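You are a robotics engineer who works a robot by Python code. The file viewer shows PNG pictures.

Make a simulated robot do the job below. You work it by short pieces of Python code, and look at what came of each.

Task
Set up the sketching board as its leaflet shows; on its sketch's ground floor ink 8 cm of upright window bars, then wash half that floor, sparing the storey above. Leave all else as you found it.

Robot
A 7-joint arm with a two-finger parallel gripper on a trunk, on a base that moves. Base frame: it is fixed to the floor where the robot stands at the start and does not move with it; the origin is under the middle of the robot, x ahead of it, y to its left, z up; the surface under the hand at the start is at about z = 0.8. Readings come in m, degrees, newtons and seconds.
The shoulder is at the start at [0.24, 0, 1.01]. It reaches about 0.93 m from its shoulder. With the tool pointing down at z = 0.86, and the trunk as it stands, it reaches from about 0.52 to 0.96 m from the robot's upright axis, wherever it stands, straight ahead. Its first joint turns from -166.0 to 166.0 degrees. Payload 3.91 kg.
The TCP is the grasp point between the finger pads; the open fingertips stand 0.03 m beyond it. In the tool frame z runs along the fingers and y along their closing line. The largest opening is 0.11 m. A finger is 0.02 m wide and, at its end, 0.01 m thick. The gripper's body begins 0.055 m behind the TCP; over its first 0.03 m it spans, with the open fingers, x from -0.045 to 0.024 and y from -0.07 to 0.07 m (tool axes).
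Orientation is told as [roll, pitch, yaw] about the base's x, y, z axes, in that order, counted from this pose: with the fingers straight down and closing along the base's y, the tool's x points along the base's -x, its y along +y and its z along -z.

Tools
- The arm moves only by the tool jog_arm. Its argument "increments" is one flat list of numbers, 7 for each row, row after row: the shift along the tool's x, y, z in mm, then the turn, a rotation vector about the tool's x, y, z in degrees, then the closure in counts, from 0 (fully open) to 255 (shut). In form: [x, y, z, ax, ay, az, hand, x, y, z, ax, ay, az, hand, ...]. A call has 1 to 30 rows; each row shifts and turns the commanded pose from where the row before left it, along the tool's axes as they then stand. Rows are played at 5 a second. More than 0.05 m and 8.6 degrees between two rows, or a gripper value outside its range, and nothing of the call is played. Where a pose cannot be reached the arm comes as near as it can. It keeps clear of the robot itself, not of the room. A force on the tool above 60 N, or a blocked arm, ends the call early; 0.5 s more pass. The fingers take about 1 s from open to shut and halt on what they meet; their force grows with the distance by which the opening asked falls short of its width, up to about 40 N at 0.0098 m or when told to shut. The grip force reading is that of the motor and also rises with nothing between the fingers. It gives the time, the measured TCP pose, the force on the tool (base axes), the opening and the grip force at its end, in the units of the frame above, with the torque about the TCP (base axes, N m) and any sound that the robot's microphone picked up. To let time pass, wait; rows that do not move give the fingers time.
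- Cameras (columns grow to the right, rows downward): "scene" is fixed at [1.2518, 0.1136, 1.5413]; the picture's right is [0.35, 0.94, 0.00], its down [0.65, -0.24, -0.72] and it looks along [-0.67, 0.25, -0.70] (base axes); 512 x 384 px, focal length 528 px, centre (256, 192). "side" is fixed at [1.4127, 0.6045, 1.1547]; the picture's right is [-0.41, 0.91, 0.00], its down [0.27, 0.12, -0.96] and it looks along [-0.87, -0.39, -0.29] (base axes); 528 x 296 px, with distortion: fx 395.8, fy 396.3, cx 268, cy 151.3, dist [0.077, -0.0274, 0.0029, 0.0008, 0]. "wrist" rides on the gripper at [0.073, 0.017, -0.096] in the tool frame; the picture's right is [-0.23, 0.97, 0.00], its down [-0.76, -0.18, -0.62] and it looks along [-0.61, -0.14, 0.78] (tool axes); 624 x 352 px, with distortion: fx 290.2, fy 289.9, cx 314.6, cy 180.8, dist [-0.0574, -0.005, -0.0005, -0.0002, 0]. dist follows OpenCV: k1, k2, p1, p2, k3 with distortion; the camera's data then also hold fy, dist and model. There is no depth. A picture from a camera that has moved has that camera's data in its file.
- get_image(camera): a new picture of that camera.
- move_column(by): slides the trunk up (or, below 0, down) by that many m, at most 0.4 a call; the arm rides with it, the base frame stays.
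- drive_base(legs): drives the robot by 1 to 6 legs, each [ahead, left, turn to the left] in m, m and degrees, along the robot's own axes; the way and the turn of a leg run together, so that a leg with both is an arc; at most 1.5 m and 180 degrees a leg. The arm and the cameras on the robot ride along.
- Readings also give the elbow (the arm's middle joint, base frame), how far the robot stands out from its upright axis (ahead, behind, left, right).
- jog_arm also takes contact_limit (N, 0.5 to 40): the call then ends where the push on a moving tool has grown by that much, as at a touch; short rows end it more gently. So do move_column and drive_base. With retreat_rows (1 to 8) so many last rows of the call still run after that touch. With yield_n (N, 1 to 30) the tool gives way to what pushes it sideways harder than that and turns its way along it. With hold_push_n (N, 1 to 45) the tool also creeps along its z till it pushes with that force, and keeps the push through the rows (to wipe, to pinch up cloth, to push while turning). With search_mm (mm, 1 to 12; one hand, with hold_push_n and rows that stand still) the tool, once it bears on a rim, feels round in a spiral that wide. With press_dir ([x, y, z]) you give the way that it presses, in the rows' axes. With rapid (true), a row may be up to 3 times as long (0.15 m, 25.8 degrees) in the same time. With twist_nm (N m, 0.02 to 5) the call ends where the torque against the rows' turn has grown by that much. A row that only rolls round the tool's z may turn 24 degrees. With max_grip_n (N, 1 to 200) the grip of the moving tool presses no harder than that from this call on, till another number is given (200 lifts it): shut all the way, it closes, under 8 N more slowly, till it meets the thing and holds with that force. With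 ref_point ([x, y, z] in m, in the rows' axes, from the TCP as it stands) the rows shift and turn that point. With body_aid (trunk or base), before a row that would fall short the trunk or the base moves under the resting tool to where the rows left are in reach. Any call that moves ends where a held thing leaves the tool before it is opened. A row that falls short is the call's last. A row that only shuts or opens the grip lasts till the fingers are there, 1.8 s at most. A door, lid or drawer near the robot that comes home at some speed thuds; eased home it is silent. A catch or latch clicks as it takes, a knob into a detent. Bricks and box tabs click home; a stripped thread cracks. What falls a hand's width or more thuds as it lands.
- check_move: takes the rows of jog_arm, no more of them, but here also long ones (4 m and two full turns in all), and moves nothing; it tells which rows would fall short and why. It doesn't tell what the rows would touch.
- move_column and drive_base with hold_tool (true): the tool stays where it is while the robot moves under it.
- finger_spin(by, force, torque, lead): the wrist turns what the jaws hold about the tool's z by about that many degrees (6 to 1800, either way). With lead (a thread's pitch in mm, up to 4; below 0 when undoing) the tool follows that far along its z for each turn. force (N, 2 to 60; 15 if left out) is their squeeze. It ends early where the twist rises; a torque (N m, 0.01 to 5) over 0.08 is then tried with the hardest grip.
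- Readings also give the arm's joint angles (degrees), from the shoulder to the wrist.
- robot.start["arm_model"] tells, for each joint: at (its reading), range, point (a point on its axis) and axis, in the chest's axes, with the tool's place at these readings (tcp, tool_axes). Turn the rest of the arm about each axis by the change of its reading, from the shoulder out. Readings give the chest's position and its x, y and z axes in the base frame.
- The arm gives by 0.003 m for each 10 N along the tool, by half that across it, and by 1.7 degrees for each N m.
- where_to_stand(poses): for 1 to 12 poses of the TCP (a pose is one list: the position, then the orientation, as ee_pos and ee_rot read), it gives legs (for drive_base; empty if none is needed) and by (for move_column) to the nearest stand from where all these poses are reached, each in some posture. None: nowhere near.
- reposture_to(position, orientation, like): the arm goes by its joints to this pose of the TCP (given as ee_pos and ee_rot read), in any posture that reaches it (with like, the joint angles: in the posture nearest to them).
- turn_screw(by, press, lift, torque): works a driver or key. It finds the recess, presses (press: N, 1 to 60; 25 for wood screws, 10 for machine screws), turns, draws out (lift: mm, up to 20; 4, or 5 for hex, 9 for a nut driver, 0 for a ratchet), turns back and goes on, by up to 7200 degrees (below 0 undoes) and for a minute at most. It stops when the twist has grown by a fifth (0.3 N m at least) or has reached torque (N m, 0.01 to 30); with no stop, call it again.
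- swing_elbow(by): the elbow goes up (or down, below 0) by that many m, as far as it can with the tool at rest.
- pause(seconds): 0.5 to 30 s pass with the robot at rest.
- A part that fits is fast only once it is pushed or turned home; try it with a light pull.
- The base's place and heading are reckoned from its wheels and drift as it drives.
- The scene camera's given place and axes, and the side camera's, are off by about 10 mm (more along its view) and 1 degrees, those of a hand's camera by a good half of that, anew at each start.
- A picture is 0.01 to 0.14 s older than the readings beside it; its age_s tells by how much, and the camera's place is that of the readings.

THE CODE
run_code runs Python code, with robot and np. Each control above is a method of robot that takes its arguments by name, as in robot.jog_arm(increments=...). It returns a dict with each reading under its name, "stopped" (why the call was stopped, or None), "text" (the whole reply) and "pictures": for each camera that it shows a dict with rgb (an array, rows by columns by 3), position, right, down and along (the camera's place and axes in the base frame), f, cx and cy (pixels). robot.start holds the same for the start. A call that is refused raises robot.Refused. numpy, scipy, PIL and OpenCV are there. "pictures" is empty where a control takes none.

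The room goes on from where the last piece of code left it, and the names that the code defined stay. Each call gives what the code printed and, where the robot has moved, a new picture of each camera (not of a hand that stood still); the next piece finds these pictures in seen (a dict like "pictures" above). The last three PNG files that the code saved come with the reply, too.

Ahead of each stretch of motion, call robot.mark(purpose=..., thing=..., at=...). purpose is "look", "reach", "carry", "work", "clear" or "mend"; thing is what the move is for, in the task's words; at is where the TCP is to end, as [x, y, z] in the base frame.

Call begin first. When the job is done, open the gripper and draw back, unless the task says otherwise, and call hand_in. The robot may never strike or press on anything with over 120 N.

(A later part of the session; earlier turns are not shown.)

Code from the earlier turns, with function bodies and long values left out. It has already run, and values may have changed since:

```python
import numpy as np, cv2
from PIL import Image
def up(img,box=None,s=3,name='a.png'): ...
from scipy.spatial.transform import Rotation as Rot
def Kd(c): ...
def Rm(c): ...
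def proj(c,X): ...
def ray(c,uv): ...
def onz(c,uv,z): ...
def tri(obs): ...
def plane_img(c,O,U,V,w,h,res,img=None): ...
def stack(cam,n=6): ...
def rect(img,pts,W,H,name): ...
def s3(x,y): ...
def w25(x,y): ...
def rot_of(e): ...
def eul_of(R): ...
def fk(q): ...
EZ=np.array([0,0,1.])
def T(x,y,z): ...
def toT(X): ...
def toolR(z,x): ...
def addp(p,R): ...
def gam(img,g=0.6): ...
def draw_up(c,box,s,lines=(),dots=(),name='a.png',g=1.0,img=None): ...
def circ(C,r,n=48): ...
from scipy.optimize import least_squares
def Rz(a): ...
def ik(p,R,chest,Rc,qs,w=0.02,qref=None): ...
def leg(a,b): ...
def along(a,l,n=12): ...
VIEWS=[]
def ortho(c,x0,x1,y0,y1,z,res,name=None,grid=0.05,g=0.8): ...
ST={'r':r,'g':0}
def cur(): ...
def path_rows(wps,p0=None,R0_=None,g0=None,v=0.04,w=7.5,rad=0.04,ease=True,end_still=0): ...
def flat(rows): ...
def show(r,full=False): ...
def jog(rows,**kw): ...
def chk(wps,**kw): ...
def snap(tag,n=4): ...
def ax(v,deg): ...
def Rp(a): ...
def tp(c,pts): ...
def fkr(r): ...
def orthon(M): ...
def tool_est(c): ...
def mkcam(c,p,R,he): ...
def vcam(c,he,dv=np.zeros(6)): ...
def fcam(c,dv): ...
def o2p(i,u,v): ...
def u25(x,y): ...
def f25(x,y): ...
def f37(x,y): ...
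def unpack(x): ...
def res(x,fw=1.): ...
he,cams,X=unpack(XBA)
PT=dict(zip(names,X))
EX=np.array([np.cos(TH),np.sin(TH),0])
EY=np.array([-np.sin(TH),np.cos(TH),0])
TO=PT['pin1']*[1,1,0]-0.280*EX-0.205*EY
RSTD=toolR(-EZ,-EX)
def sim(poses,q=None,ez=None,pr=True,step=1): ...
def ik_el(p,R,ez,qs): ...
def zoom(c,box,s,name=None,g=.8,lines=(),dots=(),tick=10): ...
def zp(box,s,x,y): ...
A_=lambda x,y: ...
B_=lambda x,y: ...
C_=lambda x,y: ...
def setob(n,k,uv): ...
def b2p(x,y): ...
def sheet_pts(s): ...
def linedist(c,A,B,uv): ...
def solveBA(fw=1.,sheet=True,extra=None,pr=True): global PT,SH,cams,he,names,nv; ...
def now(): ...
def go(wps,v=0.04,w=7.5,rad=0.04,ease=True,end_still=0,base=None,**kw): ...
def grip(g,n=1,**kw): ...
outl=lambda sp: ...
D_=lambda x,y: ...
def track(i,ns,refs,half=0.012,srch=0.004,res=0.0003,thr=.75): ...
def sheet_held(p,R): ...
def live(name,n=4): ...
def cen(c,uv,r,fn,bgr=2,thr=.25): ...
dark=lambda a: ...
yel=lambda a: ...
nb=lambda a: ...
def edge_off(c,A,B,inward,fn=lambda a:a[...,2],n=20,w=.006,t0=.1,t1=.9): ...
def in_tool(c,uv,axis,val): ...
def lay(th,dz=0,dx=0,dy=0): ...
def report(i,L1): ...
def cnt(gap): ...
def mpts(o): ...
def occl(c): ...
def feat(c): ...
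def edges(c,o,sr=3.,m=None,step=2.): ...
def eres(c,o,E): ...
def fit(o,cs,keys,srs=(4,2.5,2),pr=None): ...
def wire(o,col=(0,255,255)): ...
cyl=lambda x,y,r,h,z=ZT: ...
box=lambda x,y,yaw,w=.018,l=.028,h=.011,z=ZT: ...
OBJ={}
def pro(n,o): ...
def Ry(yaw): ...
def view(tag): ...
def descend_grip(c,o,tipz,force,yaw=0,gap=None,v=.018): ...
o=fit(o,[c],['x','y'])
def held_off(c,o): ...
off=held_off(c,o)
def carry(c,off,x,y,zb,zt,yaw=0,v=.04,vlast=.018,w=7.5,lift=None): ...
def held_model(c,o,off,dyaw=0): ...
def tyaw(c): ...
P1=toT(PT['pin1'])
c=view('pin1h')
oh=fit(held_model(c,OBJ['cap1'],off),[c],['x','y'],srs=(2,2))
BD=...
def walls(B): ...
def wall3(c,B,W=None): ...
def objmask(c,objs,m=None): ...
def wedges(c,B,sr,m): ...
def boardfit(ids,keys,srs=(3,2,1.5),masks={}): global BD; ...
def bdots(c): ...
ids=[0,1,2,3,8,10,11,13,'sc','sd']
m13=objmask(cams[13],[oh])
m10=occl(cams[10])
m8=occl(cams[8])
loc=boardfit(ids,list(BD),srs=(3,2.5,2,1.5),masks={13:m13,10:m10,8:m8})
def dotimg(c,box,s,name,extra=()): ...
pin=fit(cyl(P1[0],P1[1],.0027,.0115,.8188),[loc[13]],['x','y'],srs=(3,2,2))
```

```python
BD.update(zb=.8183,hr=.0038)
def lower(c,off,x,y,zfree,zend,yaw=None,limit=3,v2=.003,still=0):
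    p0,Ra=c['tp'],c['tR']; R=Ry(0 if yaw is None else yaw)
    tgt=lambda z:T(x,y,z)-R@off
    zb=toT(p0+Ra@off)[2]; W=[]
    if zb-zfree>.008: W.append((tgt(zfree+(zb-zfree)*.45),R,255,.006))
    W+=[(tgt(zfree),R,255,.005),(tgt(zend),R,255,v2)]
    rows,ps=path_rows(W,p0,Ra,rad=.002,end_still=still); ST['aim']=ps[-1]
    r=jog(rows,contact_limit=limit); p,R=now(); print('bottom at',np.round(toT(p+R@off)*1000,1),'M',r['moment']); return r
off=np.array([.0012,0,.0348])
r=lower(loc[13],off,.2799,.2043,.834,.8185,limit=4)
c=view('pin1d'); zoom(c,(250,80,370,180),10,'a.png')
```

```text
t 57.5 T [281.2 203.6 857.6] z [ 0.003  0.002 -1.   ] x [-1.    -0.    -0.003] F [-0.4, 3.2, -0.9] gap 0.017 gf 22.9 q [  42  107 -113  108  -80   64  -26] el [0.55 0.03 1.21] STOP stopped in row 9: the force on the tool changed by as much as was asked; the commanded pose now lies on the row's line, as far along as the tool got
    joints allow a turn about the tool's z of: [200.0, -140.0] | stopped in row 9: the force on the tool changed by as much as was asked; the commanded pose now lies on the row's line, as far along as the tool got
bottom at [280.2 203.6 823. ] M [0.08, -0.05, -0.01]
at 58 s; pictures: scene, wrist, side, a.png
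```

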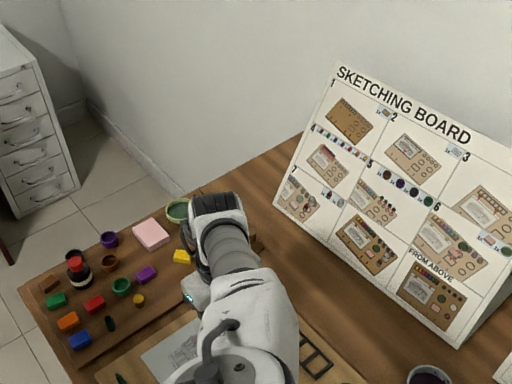

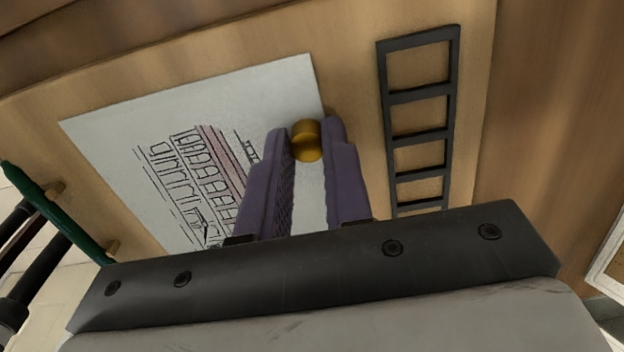

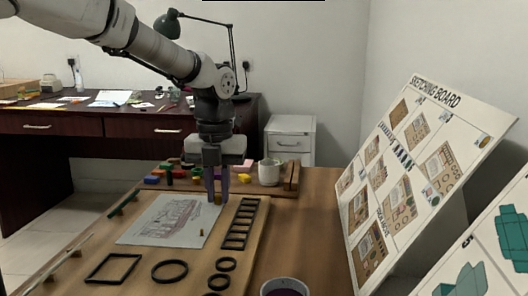

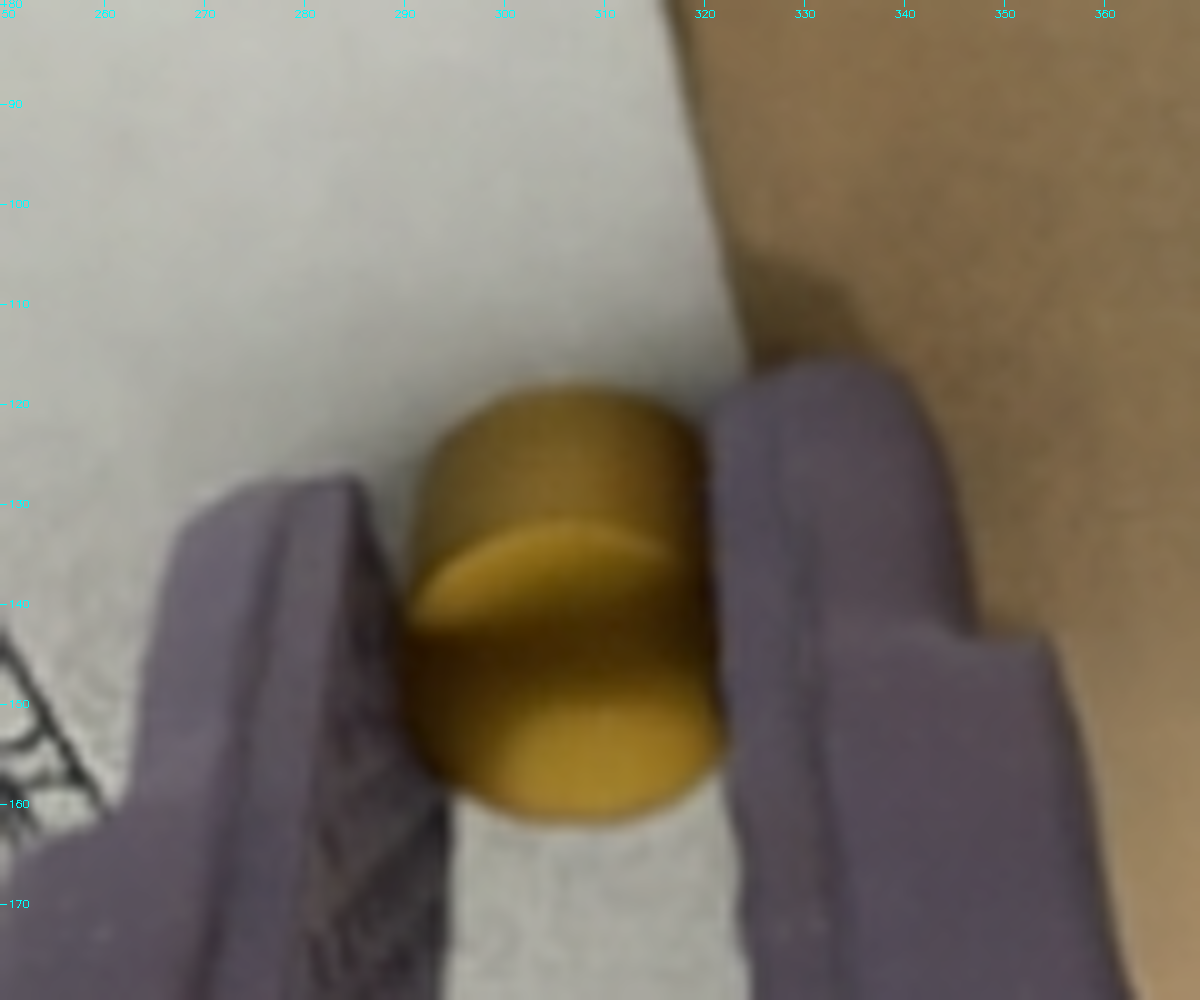

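```python
def rel(ds,g=None,R=None,**kw):
    """ds: list of table-frame steps in mm"""
    R=ST['aim'][1] if R is None else R; Bm=np.array([EX,EY,EZ]).T
    rows=[np.r_[R.T@(Bm@np.array(d[:3],float)),0,0,0,(d[3] if len(d)>3 else ST['g'] if g is None else g)] for d in ds]
    return jog(rows,**kw)
robot.mark(purpose='work',thing='brass cap',at=list(T(.2811,.2045,.8545)))
r=rel([(0,.5,-1)]+[(0,0,-1.2)]*7+[(0,0,0)]*2,contact_limit=15)
p,R=now(); print('bottom at',np.round(toT(p+R@off)*1000,1),r['moment'])
c=view('pin1e'); l=boardfit([len(VIEWS)-1],[],masks={len(VIEWS)-1:objmask(c,[held_model(c,OBJ['cap1'],off)])}); c=list(l.values())[0]
oh=held_model(c,OBJ['cap1'],off); pro('held',oh)
zoom(c,(250,80,370,180),10,'a.png',lines=wire(oh)); zoom(live('side',3),(190,180,250,245),14,'b.png')
```

```text
t 59.7 T [281.6 203.6 853.7] z [ 0.003  0.003 -1.   ] x [-1.    -0.    -0.003] F [1.6, 1.8, 9.3] gap 0.017 gf 23.0 q [  42  106 -113  108  -80   63  -26] el [0.56 0.03 1.21]  
    mean force: [1.54, 1.86, 8.92] | joints allow a turn about the tool's z of: [200.0, -140.0] | heard: snap
bottom at [280.  203.9 818.9] [0.06, -0.01, -0.02]
15 166 [ 0.05  0.47  0.76  0.03  0.13 -0.09]; med 0.34
held {'x': 279.9, 'y': 204.4, 'z': 819.7, 'r': 8.7, 'h': 15.4, 'rms': 0.23, 'n': 208.0}
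at 60 s; pictures: scene, wrist, side, a.png, b.png
```

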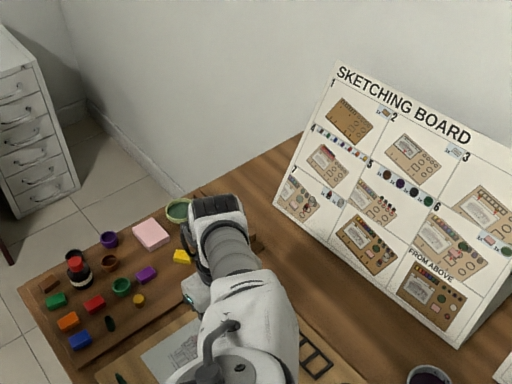

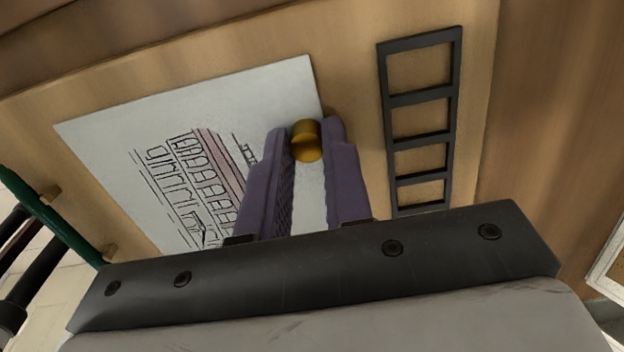

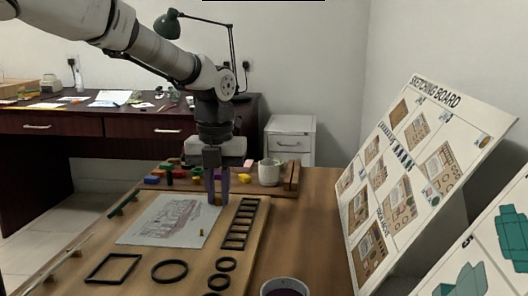

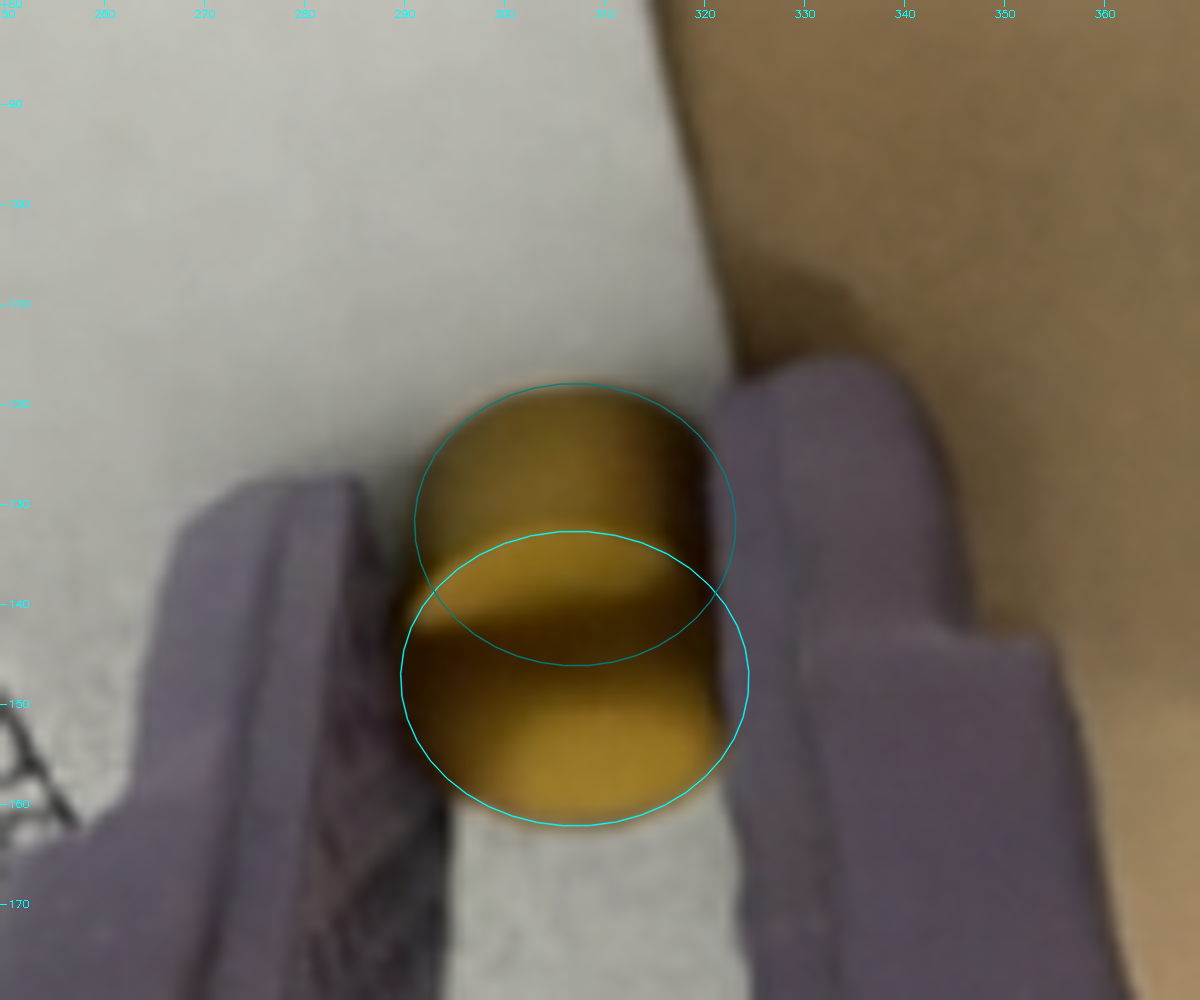

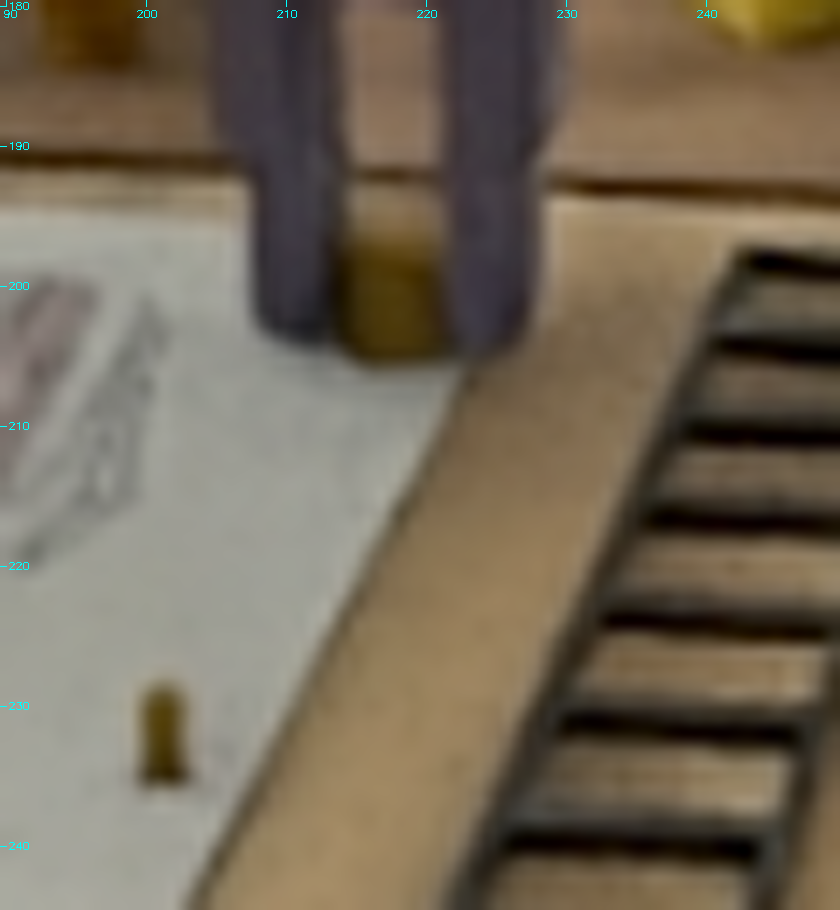

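```python
r=rel([(0.2,.2,2.2),(0,0,2.0),(0,0,0),(0,0,0)])
```

```text
t 60.6 T [281.6 203.6 853.7] z [ 0.003  0.003 -1.   ] x [-1.    -0.    -0.003] F [0.9, 2.2, 2.8] gap 0.017 gf 22.9 q [  42  107 -113  108  -80   63  -26] el [0.55 0.03 1.22]  
    mean force: [0.54, 2.51, 2.28] | joints allow a turn about the tool's z of: [200.0, -140.0]
at 61 s; pictures: scene, wrist, side
```

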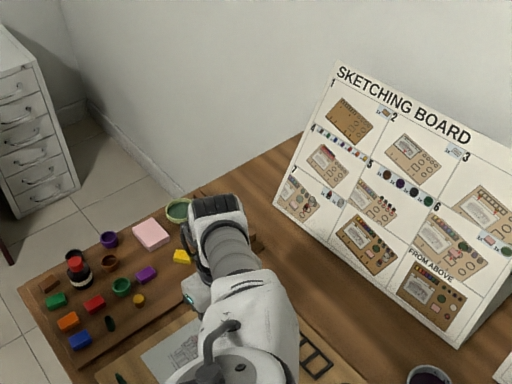

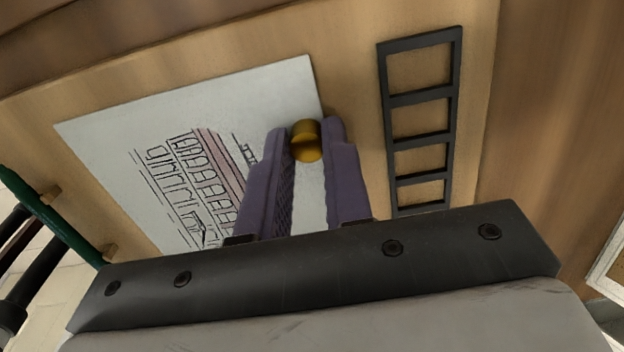

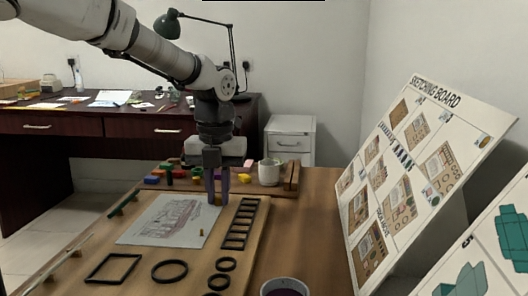

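```python
r=rel([(0,0.3,1.8),(0,0,1.4),(0,0,0),(0,0,0)])
```

```text
t 61.5 T [281.6 203.7 853.7] z [ 0.003  0.    -1.   ] x [-1.    -0.    -0.003] F [0.6, -0.6, -5.9] gap 0.017 gf 23.2 q [  42  106 -113  108  -80   63  -27] el [0.55 0.03 1.22]  
    mean force: [0.16, 0.04, -5.02] | joints allow a turn about the tool's z of: [200.0, -140.0]
at 62 s; pictures: scene, wrist, side
```

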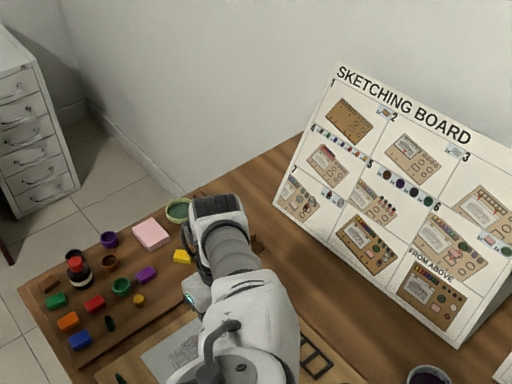

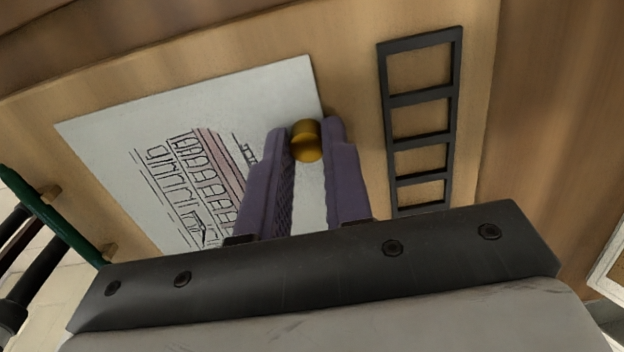

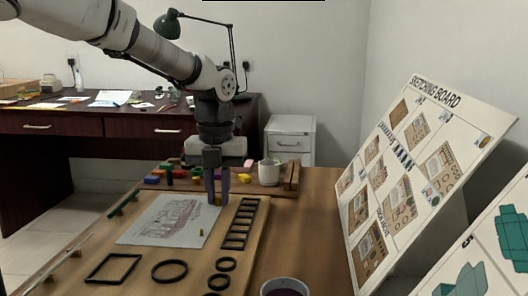

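```python
def release_to(gap_open,o,tipz_h,yaw,gap_next,zt,thing,tip_end,v=.04,w=7.5):
    """open, rise to tip height zt, go over the next thing and come down to tip height tipz_h"""
    p0,Ra=now(); robot.mark(purpose='clear',thing=ST.get('thing',''),at=list(p0+.03*EZ))
    g=cnt(gap_open); grip(g)
    robot.mark(purpose='reach',thing=thing,at=list(T(o['x'],o['y'],tip_end+.03))); ST['thing']=thing
    R=Ry(yaw); a=p0.copy(); a[2]=zt+.03; b=T(o['x'],o['y'],max(zt,tipz_h+.008)+.03); e=T(o['x'],o['y'],tipz_h+.03)
    rows,ps=path_rows([(a,Ra,g,.022),(b,R,cnt(gap_next),v),(e,R,cnt(gap_next),.018)],p0,Ra,rad=.018,w=w); ST['aim']=ps[-1]
    return jog(rows)
ST['thing']='brass cap'
release_to(.030,OBJ['cap2'],.850,0,.030,.862,'brass cap',.8115)
c=view('cap2'); o=fit(OBJ['cap2'],[c],['x','y']); pro('cap2',o)
zoom(c,(230,60,380,180),8,'a.png',lines=wire(o))
```

```text
t 62.7 T [281.5 203.8 853.8] z [ 0.002  0.    -1.   ] x [-1.    -0.    -0.002] F [-1.0, -0.4, -0.7] gap 0.0302 gf 0.1 q [  42  106 -113  108  -80   63  -27] el [0.55 0.03 1.22]  
    mean force: [0.04, -0.31, -0.18] | joints allow a turn about the tool's z of: [200.0, -140.0]
t 64.8 T [151.8 118.9 884. ] z [ 0.003  0.    -1.   ] x [-1.    -0.    -0.003] F [0.0, 0.8, 0.3] gap 0.0302 gf 0.1 q [  28  107 -107  117  -81   67   -4] el [0.48 0.06 1.22]  
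    joints allow a turn about the tool's z of: [180.0, -160.0]
cap2 {'x': 152.7, 'y': 119.9, 'z': 806.8, 'r': 8.6, 'h': 15.4, 'rms': 0.27, 'n': 50.0}
at 65 s; pictures: scene, wrist, side, a.png
```

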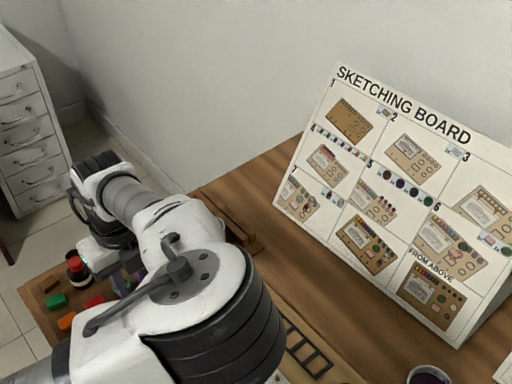

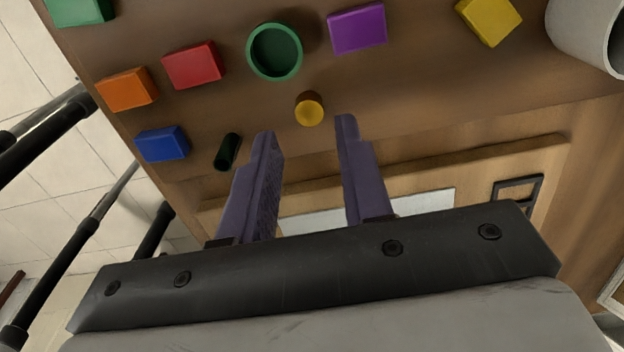

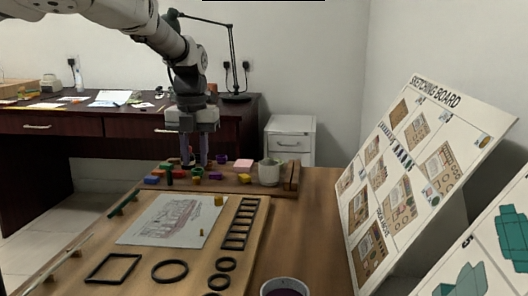

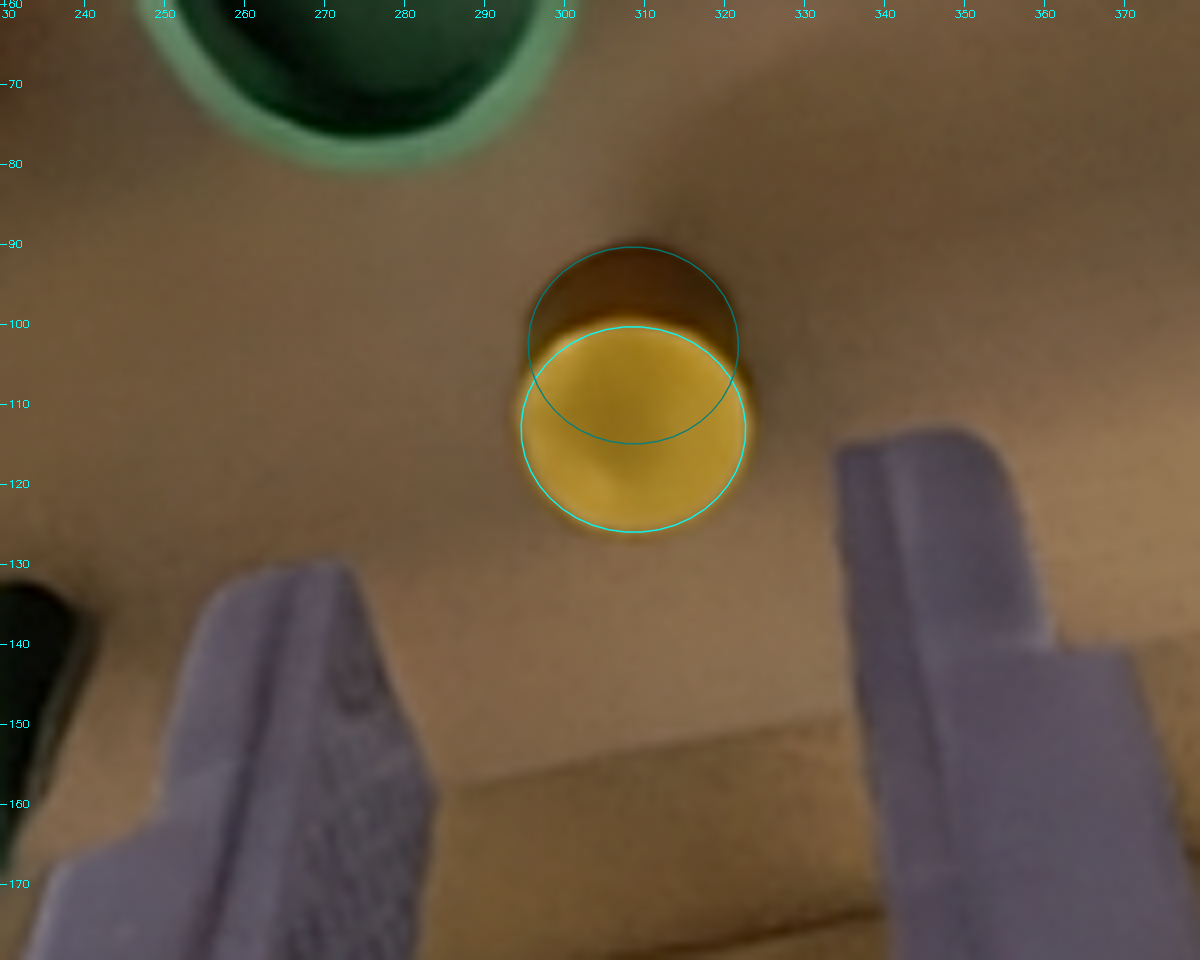

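```python
ok=descend_grip(c,o,.8115,25)
assert ok
c=view('cap2g'); o=fit(o,[c],['x','y']); off=held_off(c,o); print(off*1000); off[1]=0
robot.mark(purpose='carry',thing='brass cap',at=list(T(.3999,.2044,.854)))
carry(c,off,.3999,.2044,.852,.860)
PLACED=[cyl(.2799,.2044,.009,.016,.8197)]
def locview(tag,held=None):
    c=view(tag); i=len(VIEWS)-1; objs=list(PLACED)+([held_model(c,*held)] if held else [])
    c=boardfit([i],[],masks={i:objmask(c,objs)})[i]; cams[i]=c; return c
c=locview('pin2h',(OBJ['cap2'],off)); oh=fit(held_model(c,OBJ['cap1'],off),[c],['x','y'],srs=(2,2)); pro('held',oh); off=held_off(c,oh); print(off*1000)
pin=fit(cyl(.3999,.2044,.0027,.0115,.8188),[c],['x','y'],srs=(3,2,2)); pro('pin',pin)
dotimg(c,(270,0,470,220),5,'a.png',wire(oh)+wire(pin,(255,0,0)))
```

```text
t 66.1 T [151.8 120.  841.9] z [ 0.002  0.    -1.   ] x [-1.    -0.    -0.002] F [0.3, 0.9, 0.2] gap 0.0302 gf 0.0 q [  27  104 -112  116  -86   64   -2] el [0.47 0.07 1.2 ]  
    joints allow a turn about the tool's z of: [180.0, -170.0]
t 67.3 T [151.8 120.2 842.3] z [ 0.002  0.    -1.   ] x [-1.    -0.    -0.002] F [0.1, -0.2, 0.1] gap 0.0171 gf 23.3 q [  27  104 -112  116  -86   64   -2] el [0.47 0.07 1.2 ]  
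    mean force: [0.04, 0.02, -0.07] | joints allow a turn about the tool's z of: [180.0, -170.0]
[-0.45456109  0.088742   35.0297081 ]
t 69.9 T [400.8 204.9 885.5] z [-0.002 -0.    -1.   ] x [-1.    -0.     0.002] F [0.0, -0.2, -0.7] gap 0.0171 gf 23.5 q [  59  107 -108  110  -79   68  -41] el [ 0.63 -0.04  1.22]  
    joints allow a turn about the tool's z of: [220.0, -130.0]
18 206 [-0.99  0.52  0.6  -0.03  0.2  -0.03]; med 0.32
held {'x': 399.1, 'y': 205.4, 'z': 849.9, 'r': 8.7, 'h': 15.4, 'rms': 0.19, 'n': 29.0}
[-0.29729905 -0.22978449 35.03086354]
pin {'x': 399.4, 'y': 204.6, 'z': 818.8, 'r': 2.7, 'h': 11.5, 'rms': 0.19, 'n': 20.0}
at 70 s; pictures: scene, wrist, side, a.png
```

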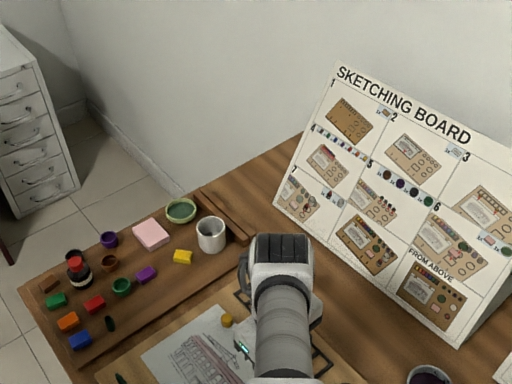

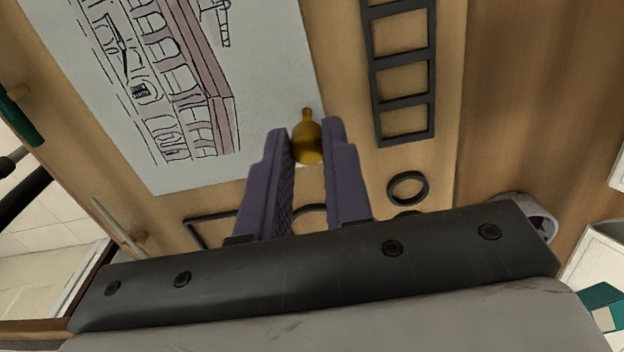

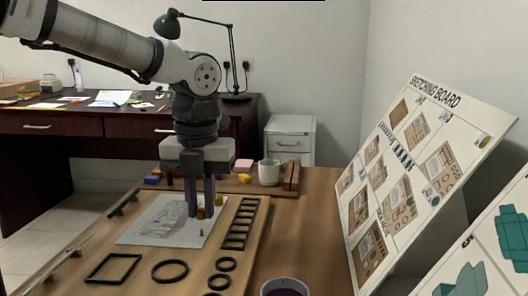

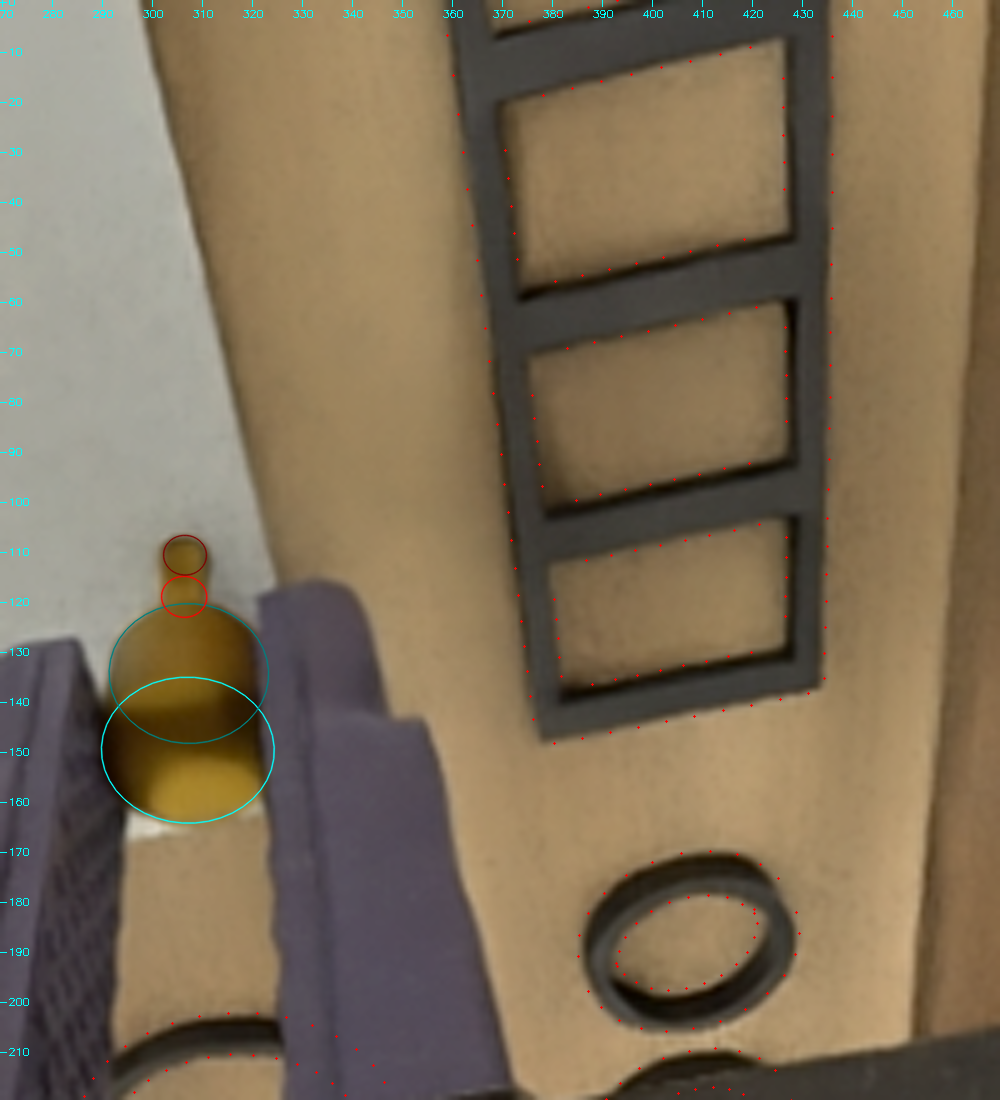

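```python
off[1]=0
r=lower(c,off,.3996,.2050,.834,.8145,limit=9,v2=.0025,still=2)
c=locview('pin2d',(OBJ['cap2'],off)); pro('held',held_model(c,OBJ['cap1'],off))
```

```text
t 73.0 T [400.5 204.7 854.2] z [-0.002 -0.    -1.   ] x [-1.    -0.     0.002] F [0.0, 0.5, 0.5] gap 0.0171 gf 23.9 q [  58  104 -111  109  -82   66  -40] el [ 0.63 -0.04  1.2 ] STOP stopped in row 13: the force on the tool changed by as much as was asked; the commanded pose now lies on the row's line, as far along as the tool got
    joints allow a turn about the tool's z of: [220.0, -130.0] | stopped in row 13: the force on the tool changed by as much as was asked; the commanded pose now lies on the row's line, as far along as the tool got
bottom at [400.7 204.8 819.2] M [0.0, -0.03, 0.0]
19 144 [-0.78 -0.13  0.62  0.    0.03  0.05]; med 0.38
held {'x': 399.9, 'y': 204.6, 'z': 819.9, 'r': 8.7, 'h': 15.4, 'rms': 0.23, 'n': 208.0}
at 73 s; pictures: scene, wrist, side
```

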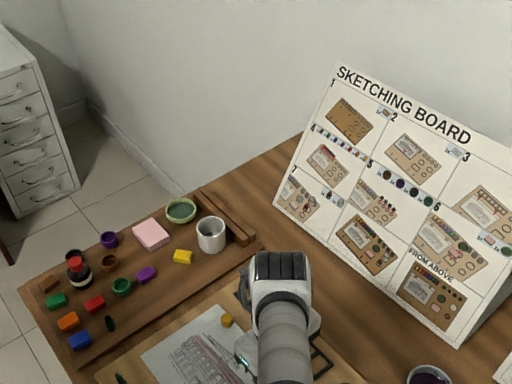

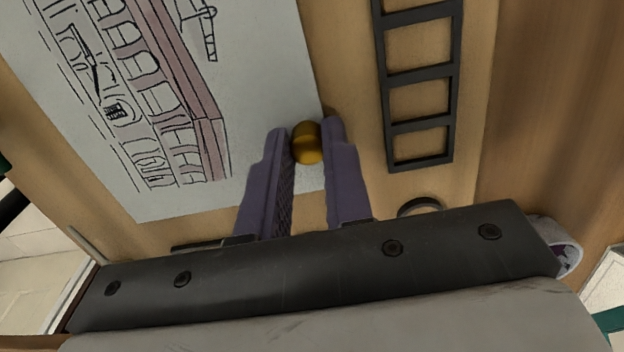

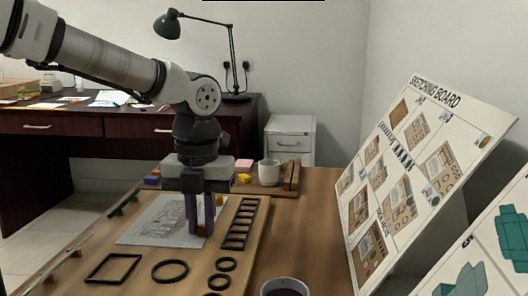

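```python
robot.mark(purpose='work',thing='brass cap',at=list(T(.3999,.2046,.8545)))
r=rel([(0,0,-1.4)]*4+[(0,0,0)]*2)
```

```text
t 74.3 T [400.6 204.7 854.1] z [-0.     0.002 -1.   ] x [-1. -0.  0.] F [3.1, -1.8, 12.0] gap 0.0171 gf 22.9 q [  57  104 -111  109  -82   65  -40] el [ 0.63 -0.04  1.2 ]  
    mean force: [2.1, -1.83, 11.94] | joints allow a turn about the tool's z of: [220.0, -130.0] | heard: snap
at 74 s; pictures: scene, wrist, side
```

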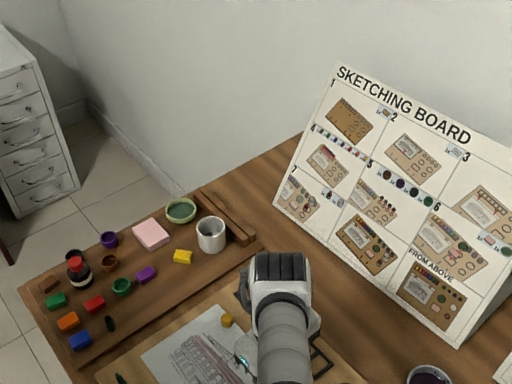

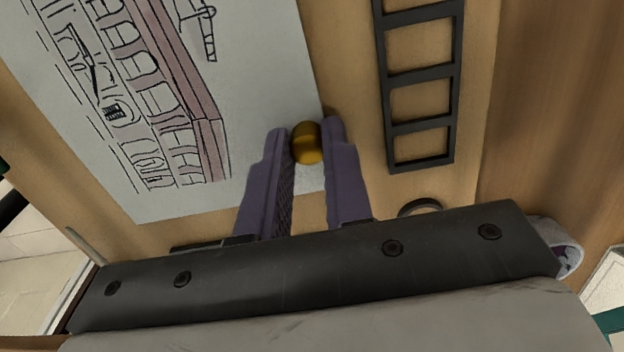

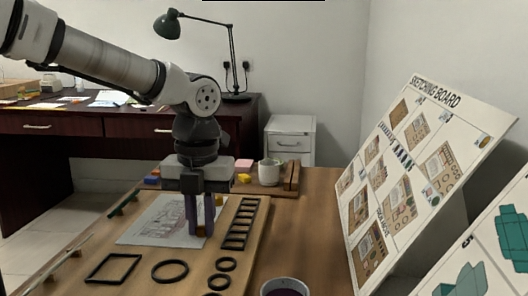

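```python
r=rel([(0,0,2.6),(0,0,2.6),(0,0,2.4),(0,0,0),(0,0,0)])
PLACED.append(cyl(.3999,.2046,.009,.016,.8197))
PANS=['yellow','orange','red','purple','blue','green','brown']
for n in PANS: OBJ[n].update(w=.0193,l=.029,h=.0124)
o=OBJ['brown']
release_to(.030,o,.850,o['yaw'],.038,.882,'brown pan',.813)
c=view('brown'); o=fit(o,[c],['x','y','yaw']); pro('brown',o)
zoom(c,(230,50,400,190),7,'a.png',lines=wire(o))
```

```text
t 75.4 T [400.7 204.8 854.1] z [ 0.    -0.002 -1.   ] x [-1. -0.  0.] F [2.6, -0.4, -6.8] gap 0.0171 gf 23.5 q [  58  104 -111  109  -82   66  -40] el [ 0.63 -0.03  1.2 ]  
    mean force: [1.84, -0.9, -6.34] | joints allow a turn about the tool's z of: [220.0, -130.0]
t 76.6 T [400.7 204.8 854.2] z [-0.002 -0.    -1.   ] x [-1.    -0.     0.002] F [0.3, 0.0, 0.0] gap 0.0302 gf 0.2 q [  58  104 -111  109  -82   66  -40] el [ 0.63 -0.03  1.2 ]  
    mean force: [0.63, -0.09, -0.29] | joints allow a turn about the tool's z of: [220.0, -130.0]
t 80.8 T [ 22.6  20.8 882. ] z [-0.001  0.007 -1.   ] x [-0.984 -0.175  0.   ] F [-0.5, 0.6, 0.8] gap 0.0432 gf 0.1 q [   7  104 -105  116  -84   71    8] el [0.36 0.09 1.2 ]  
    joints allow a turn about the tool's z of: [170.0, -180.0]
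brown {'x': 21.8, 'y': 20.8, 'z': 807.0, 'w': 19.3, 'l': 29.0, 'h': 12.4, 'yaw': 9.33, 'rms': 0.13, 'n': 69.0}
at 81 s; pictures: scene, wrist, side, a.png
```

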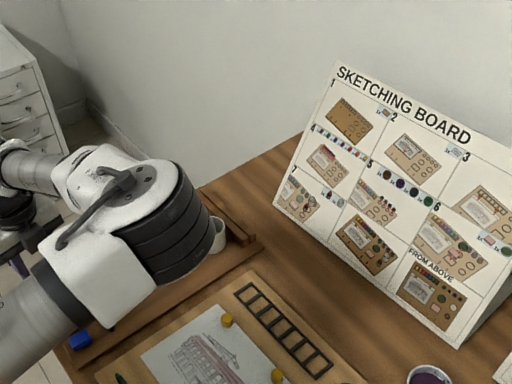

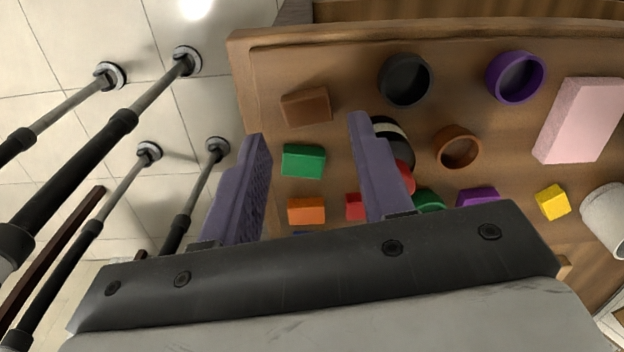

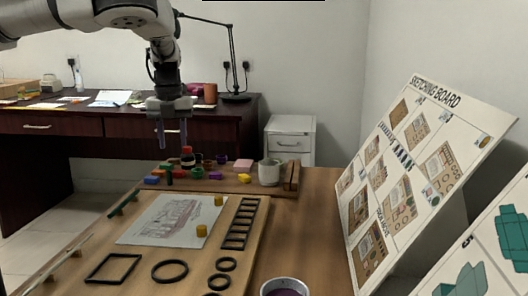

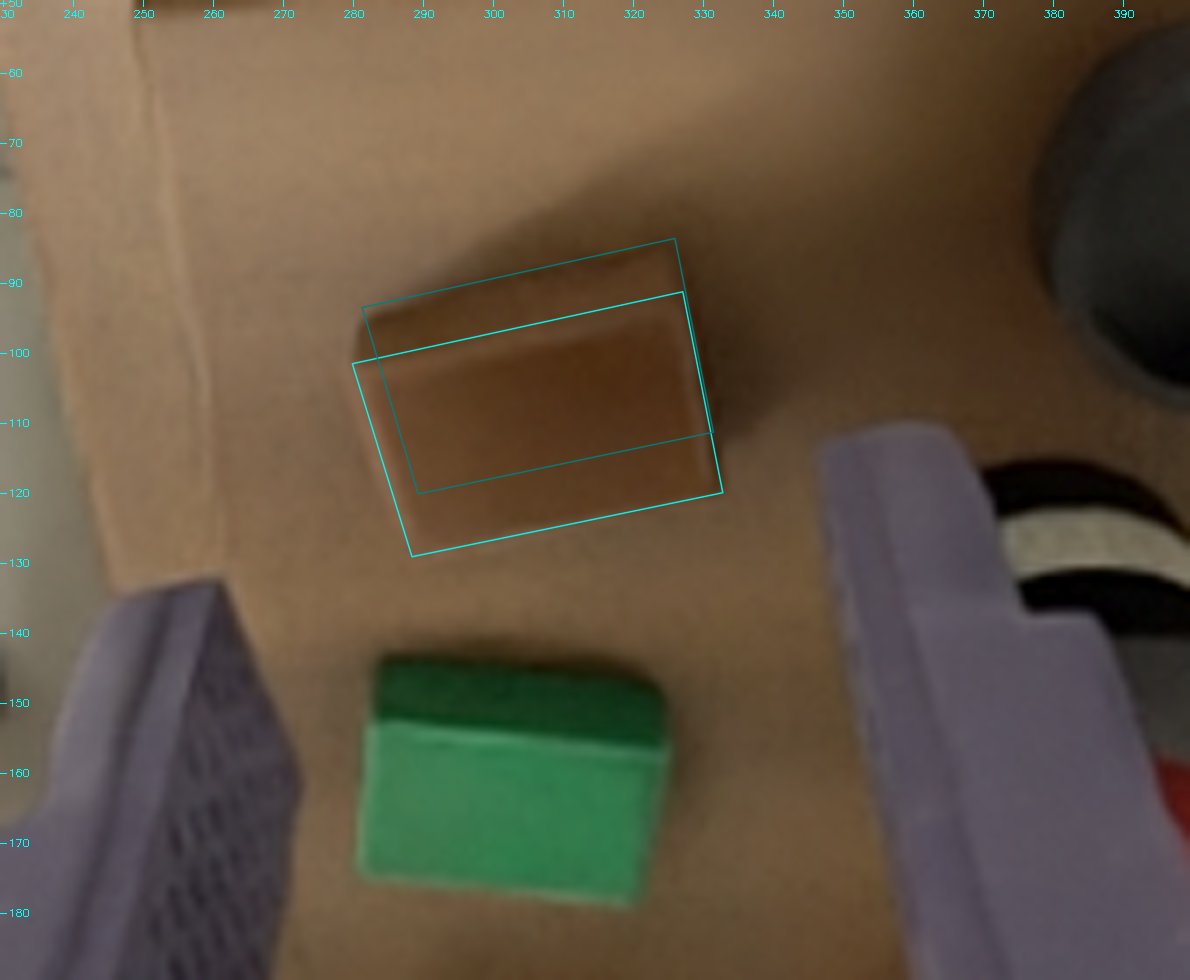

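```python
_pr=path_rows
def path_rows(wps,p0=None,R0_=None,g0=None,**kw):
    rows,ps=_pr(wps,p0,R0_,g0,**kw)
    g=ST['g'] if g0 is None else g0; vals=[g]+[w[2] for w in wps if len(w)>2 and w[2] is not None]
    # the grip changes in one step, at the first row of its stretch (small steps would go by way of a wider opening)
    k=0; out=[]
    for x in rows[:,6]:
        while k<len(vals)-1 and (vals[k]==vals[k+1] or abs(x-vals[k])>0.5): 
            k+=1
            if vals[k]!=vals[k-1]: break
        out.append(vals[k])
    rows[:,6]=out; return rows,ps
def slot(i): return BD['lx']+(i-3)*BD['pitch'],BD['ly']
def pan_pick_carry(n,c,o,zt,gap=None):
    ok=descend_grip(c,o,.8125,15,yaw=o['yaw'],gap=gap); assert ok
    c=view(n+'g'); o2=fit(o,[c],['x','y'],srs=(2.5,2)); off=held_off(c,o2); print('off',np.round(off*1000,2)); off[1]=0
    x,y=slot(PANS.index(n))
    robot.mark(purpose='carry',thing=n+' pan',at=list(T(x,y,.8543)))
    carry(c,off,x,y,.838,zt)
    c=locview(n+'h',(OBJ[n],off)); oh=fit(held_model(c,OBJ[n],off),[c],['x','y'],srs=(2,2)); pro('held',oh); off2=held_off(c,oh); print('off',np.round(off2*1000,2),'slot',round(x*1000,1),round(y*1000,1))
    dotimg(c,(240,30,390,200),7,'a.png',wire(oh)); off2[1]=0
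    return c,off2
c,off=pan_pick_carry('brown',c,o,.876)
```

```text
t 82.0 T [ 21.2  18.9 841.4] z [ 0.004 -0.005 -1.   ] x [-0.986 -0.167 -0.003] F [0.1, 0.2, -0.5] gap 0.0372 gf 0.0 q [   6  100 -110  114  -88   68    9] el [0.35 0.09 1.18]  
    joints allow a turn about the tool's z of: [170.0, -180.0]
t 83.7 T [ 21.2  18.8 841.8] z [ 0.003 -0.005 -1.   ] x [-0.986 -0.167 -0.002] F [-0.1, 0.6, -0.6] gap 0.0294 gf 12.4 q [   6  100 -110  114  -88   68    9] el [0.35 0.09 1.18]  
    mean force: [0.02, 0.37, 0.16] | joints allow a turn about the tool's z of: [170.0, -180.0]
off [-0.51 -2.28 34.71]
t 88.3 T [419.6 263.6 872.8] z [ 0.     0.005 -1.   ] x [-1.     0.002  0.   ] F [-0.5, 0.2, 0.9] gap 0.0294 gf 11.8 q [  55  101 -107   97  -81   72  -48] el [ 0.62 -0.02  1.19]  
    joints allow a turn about the tool's z of: [230.0, -120.0]
22 160 [-1.1  -0.57  0.77 -0.12  0.1  -0.06]; med 0.3
held {'x': 418.4, 'y': 265.8, 'z': 838.3, 'w': 19.3, 'l': 29.0, 'h': 12.4, 'yaw': -0.15, 'rms': 0.16, 'n': 49.0}
off [-0.48  2.75 34.71] slot 420.2 264.2
at 88 s; pictures: scene, wrist, side, a.png
```

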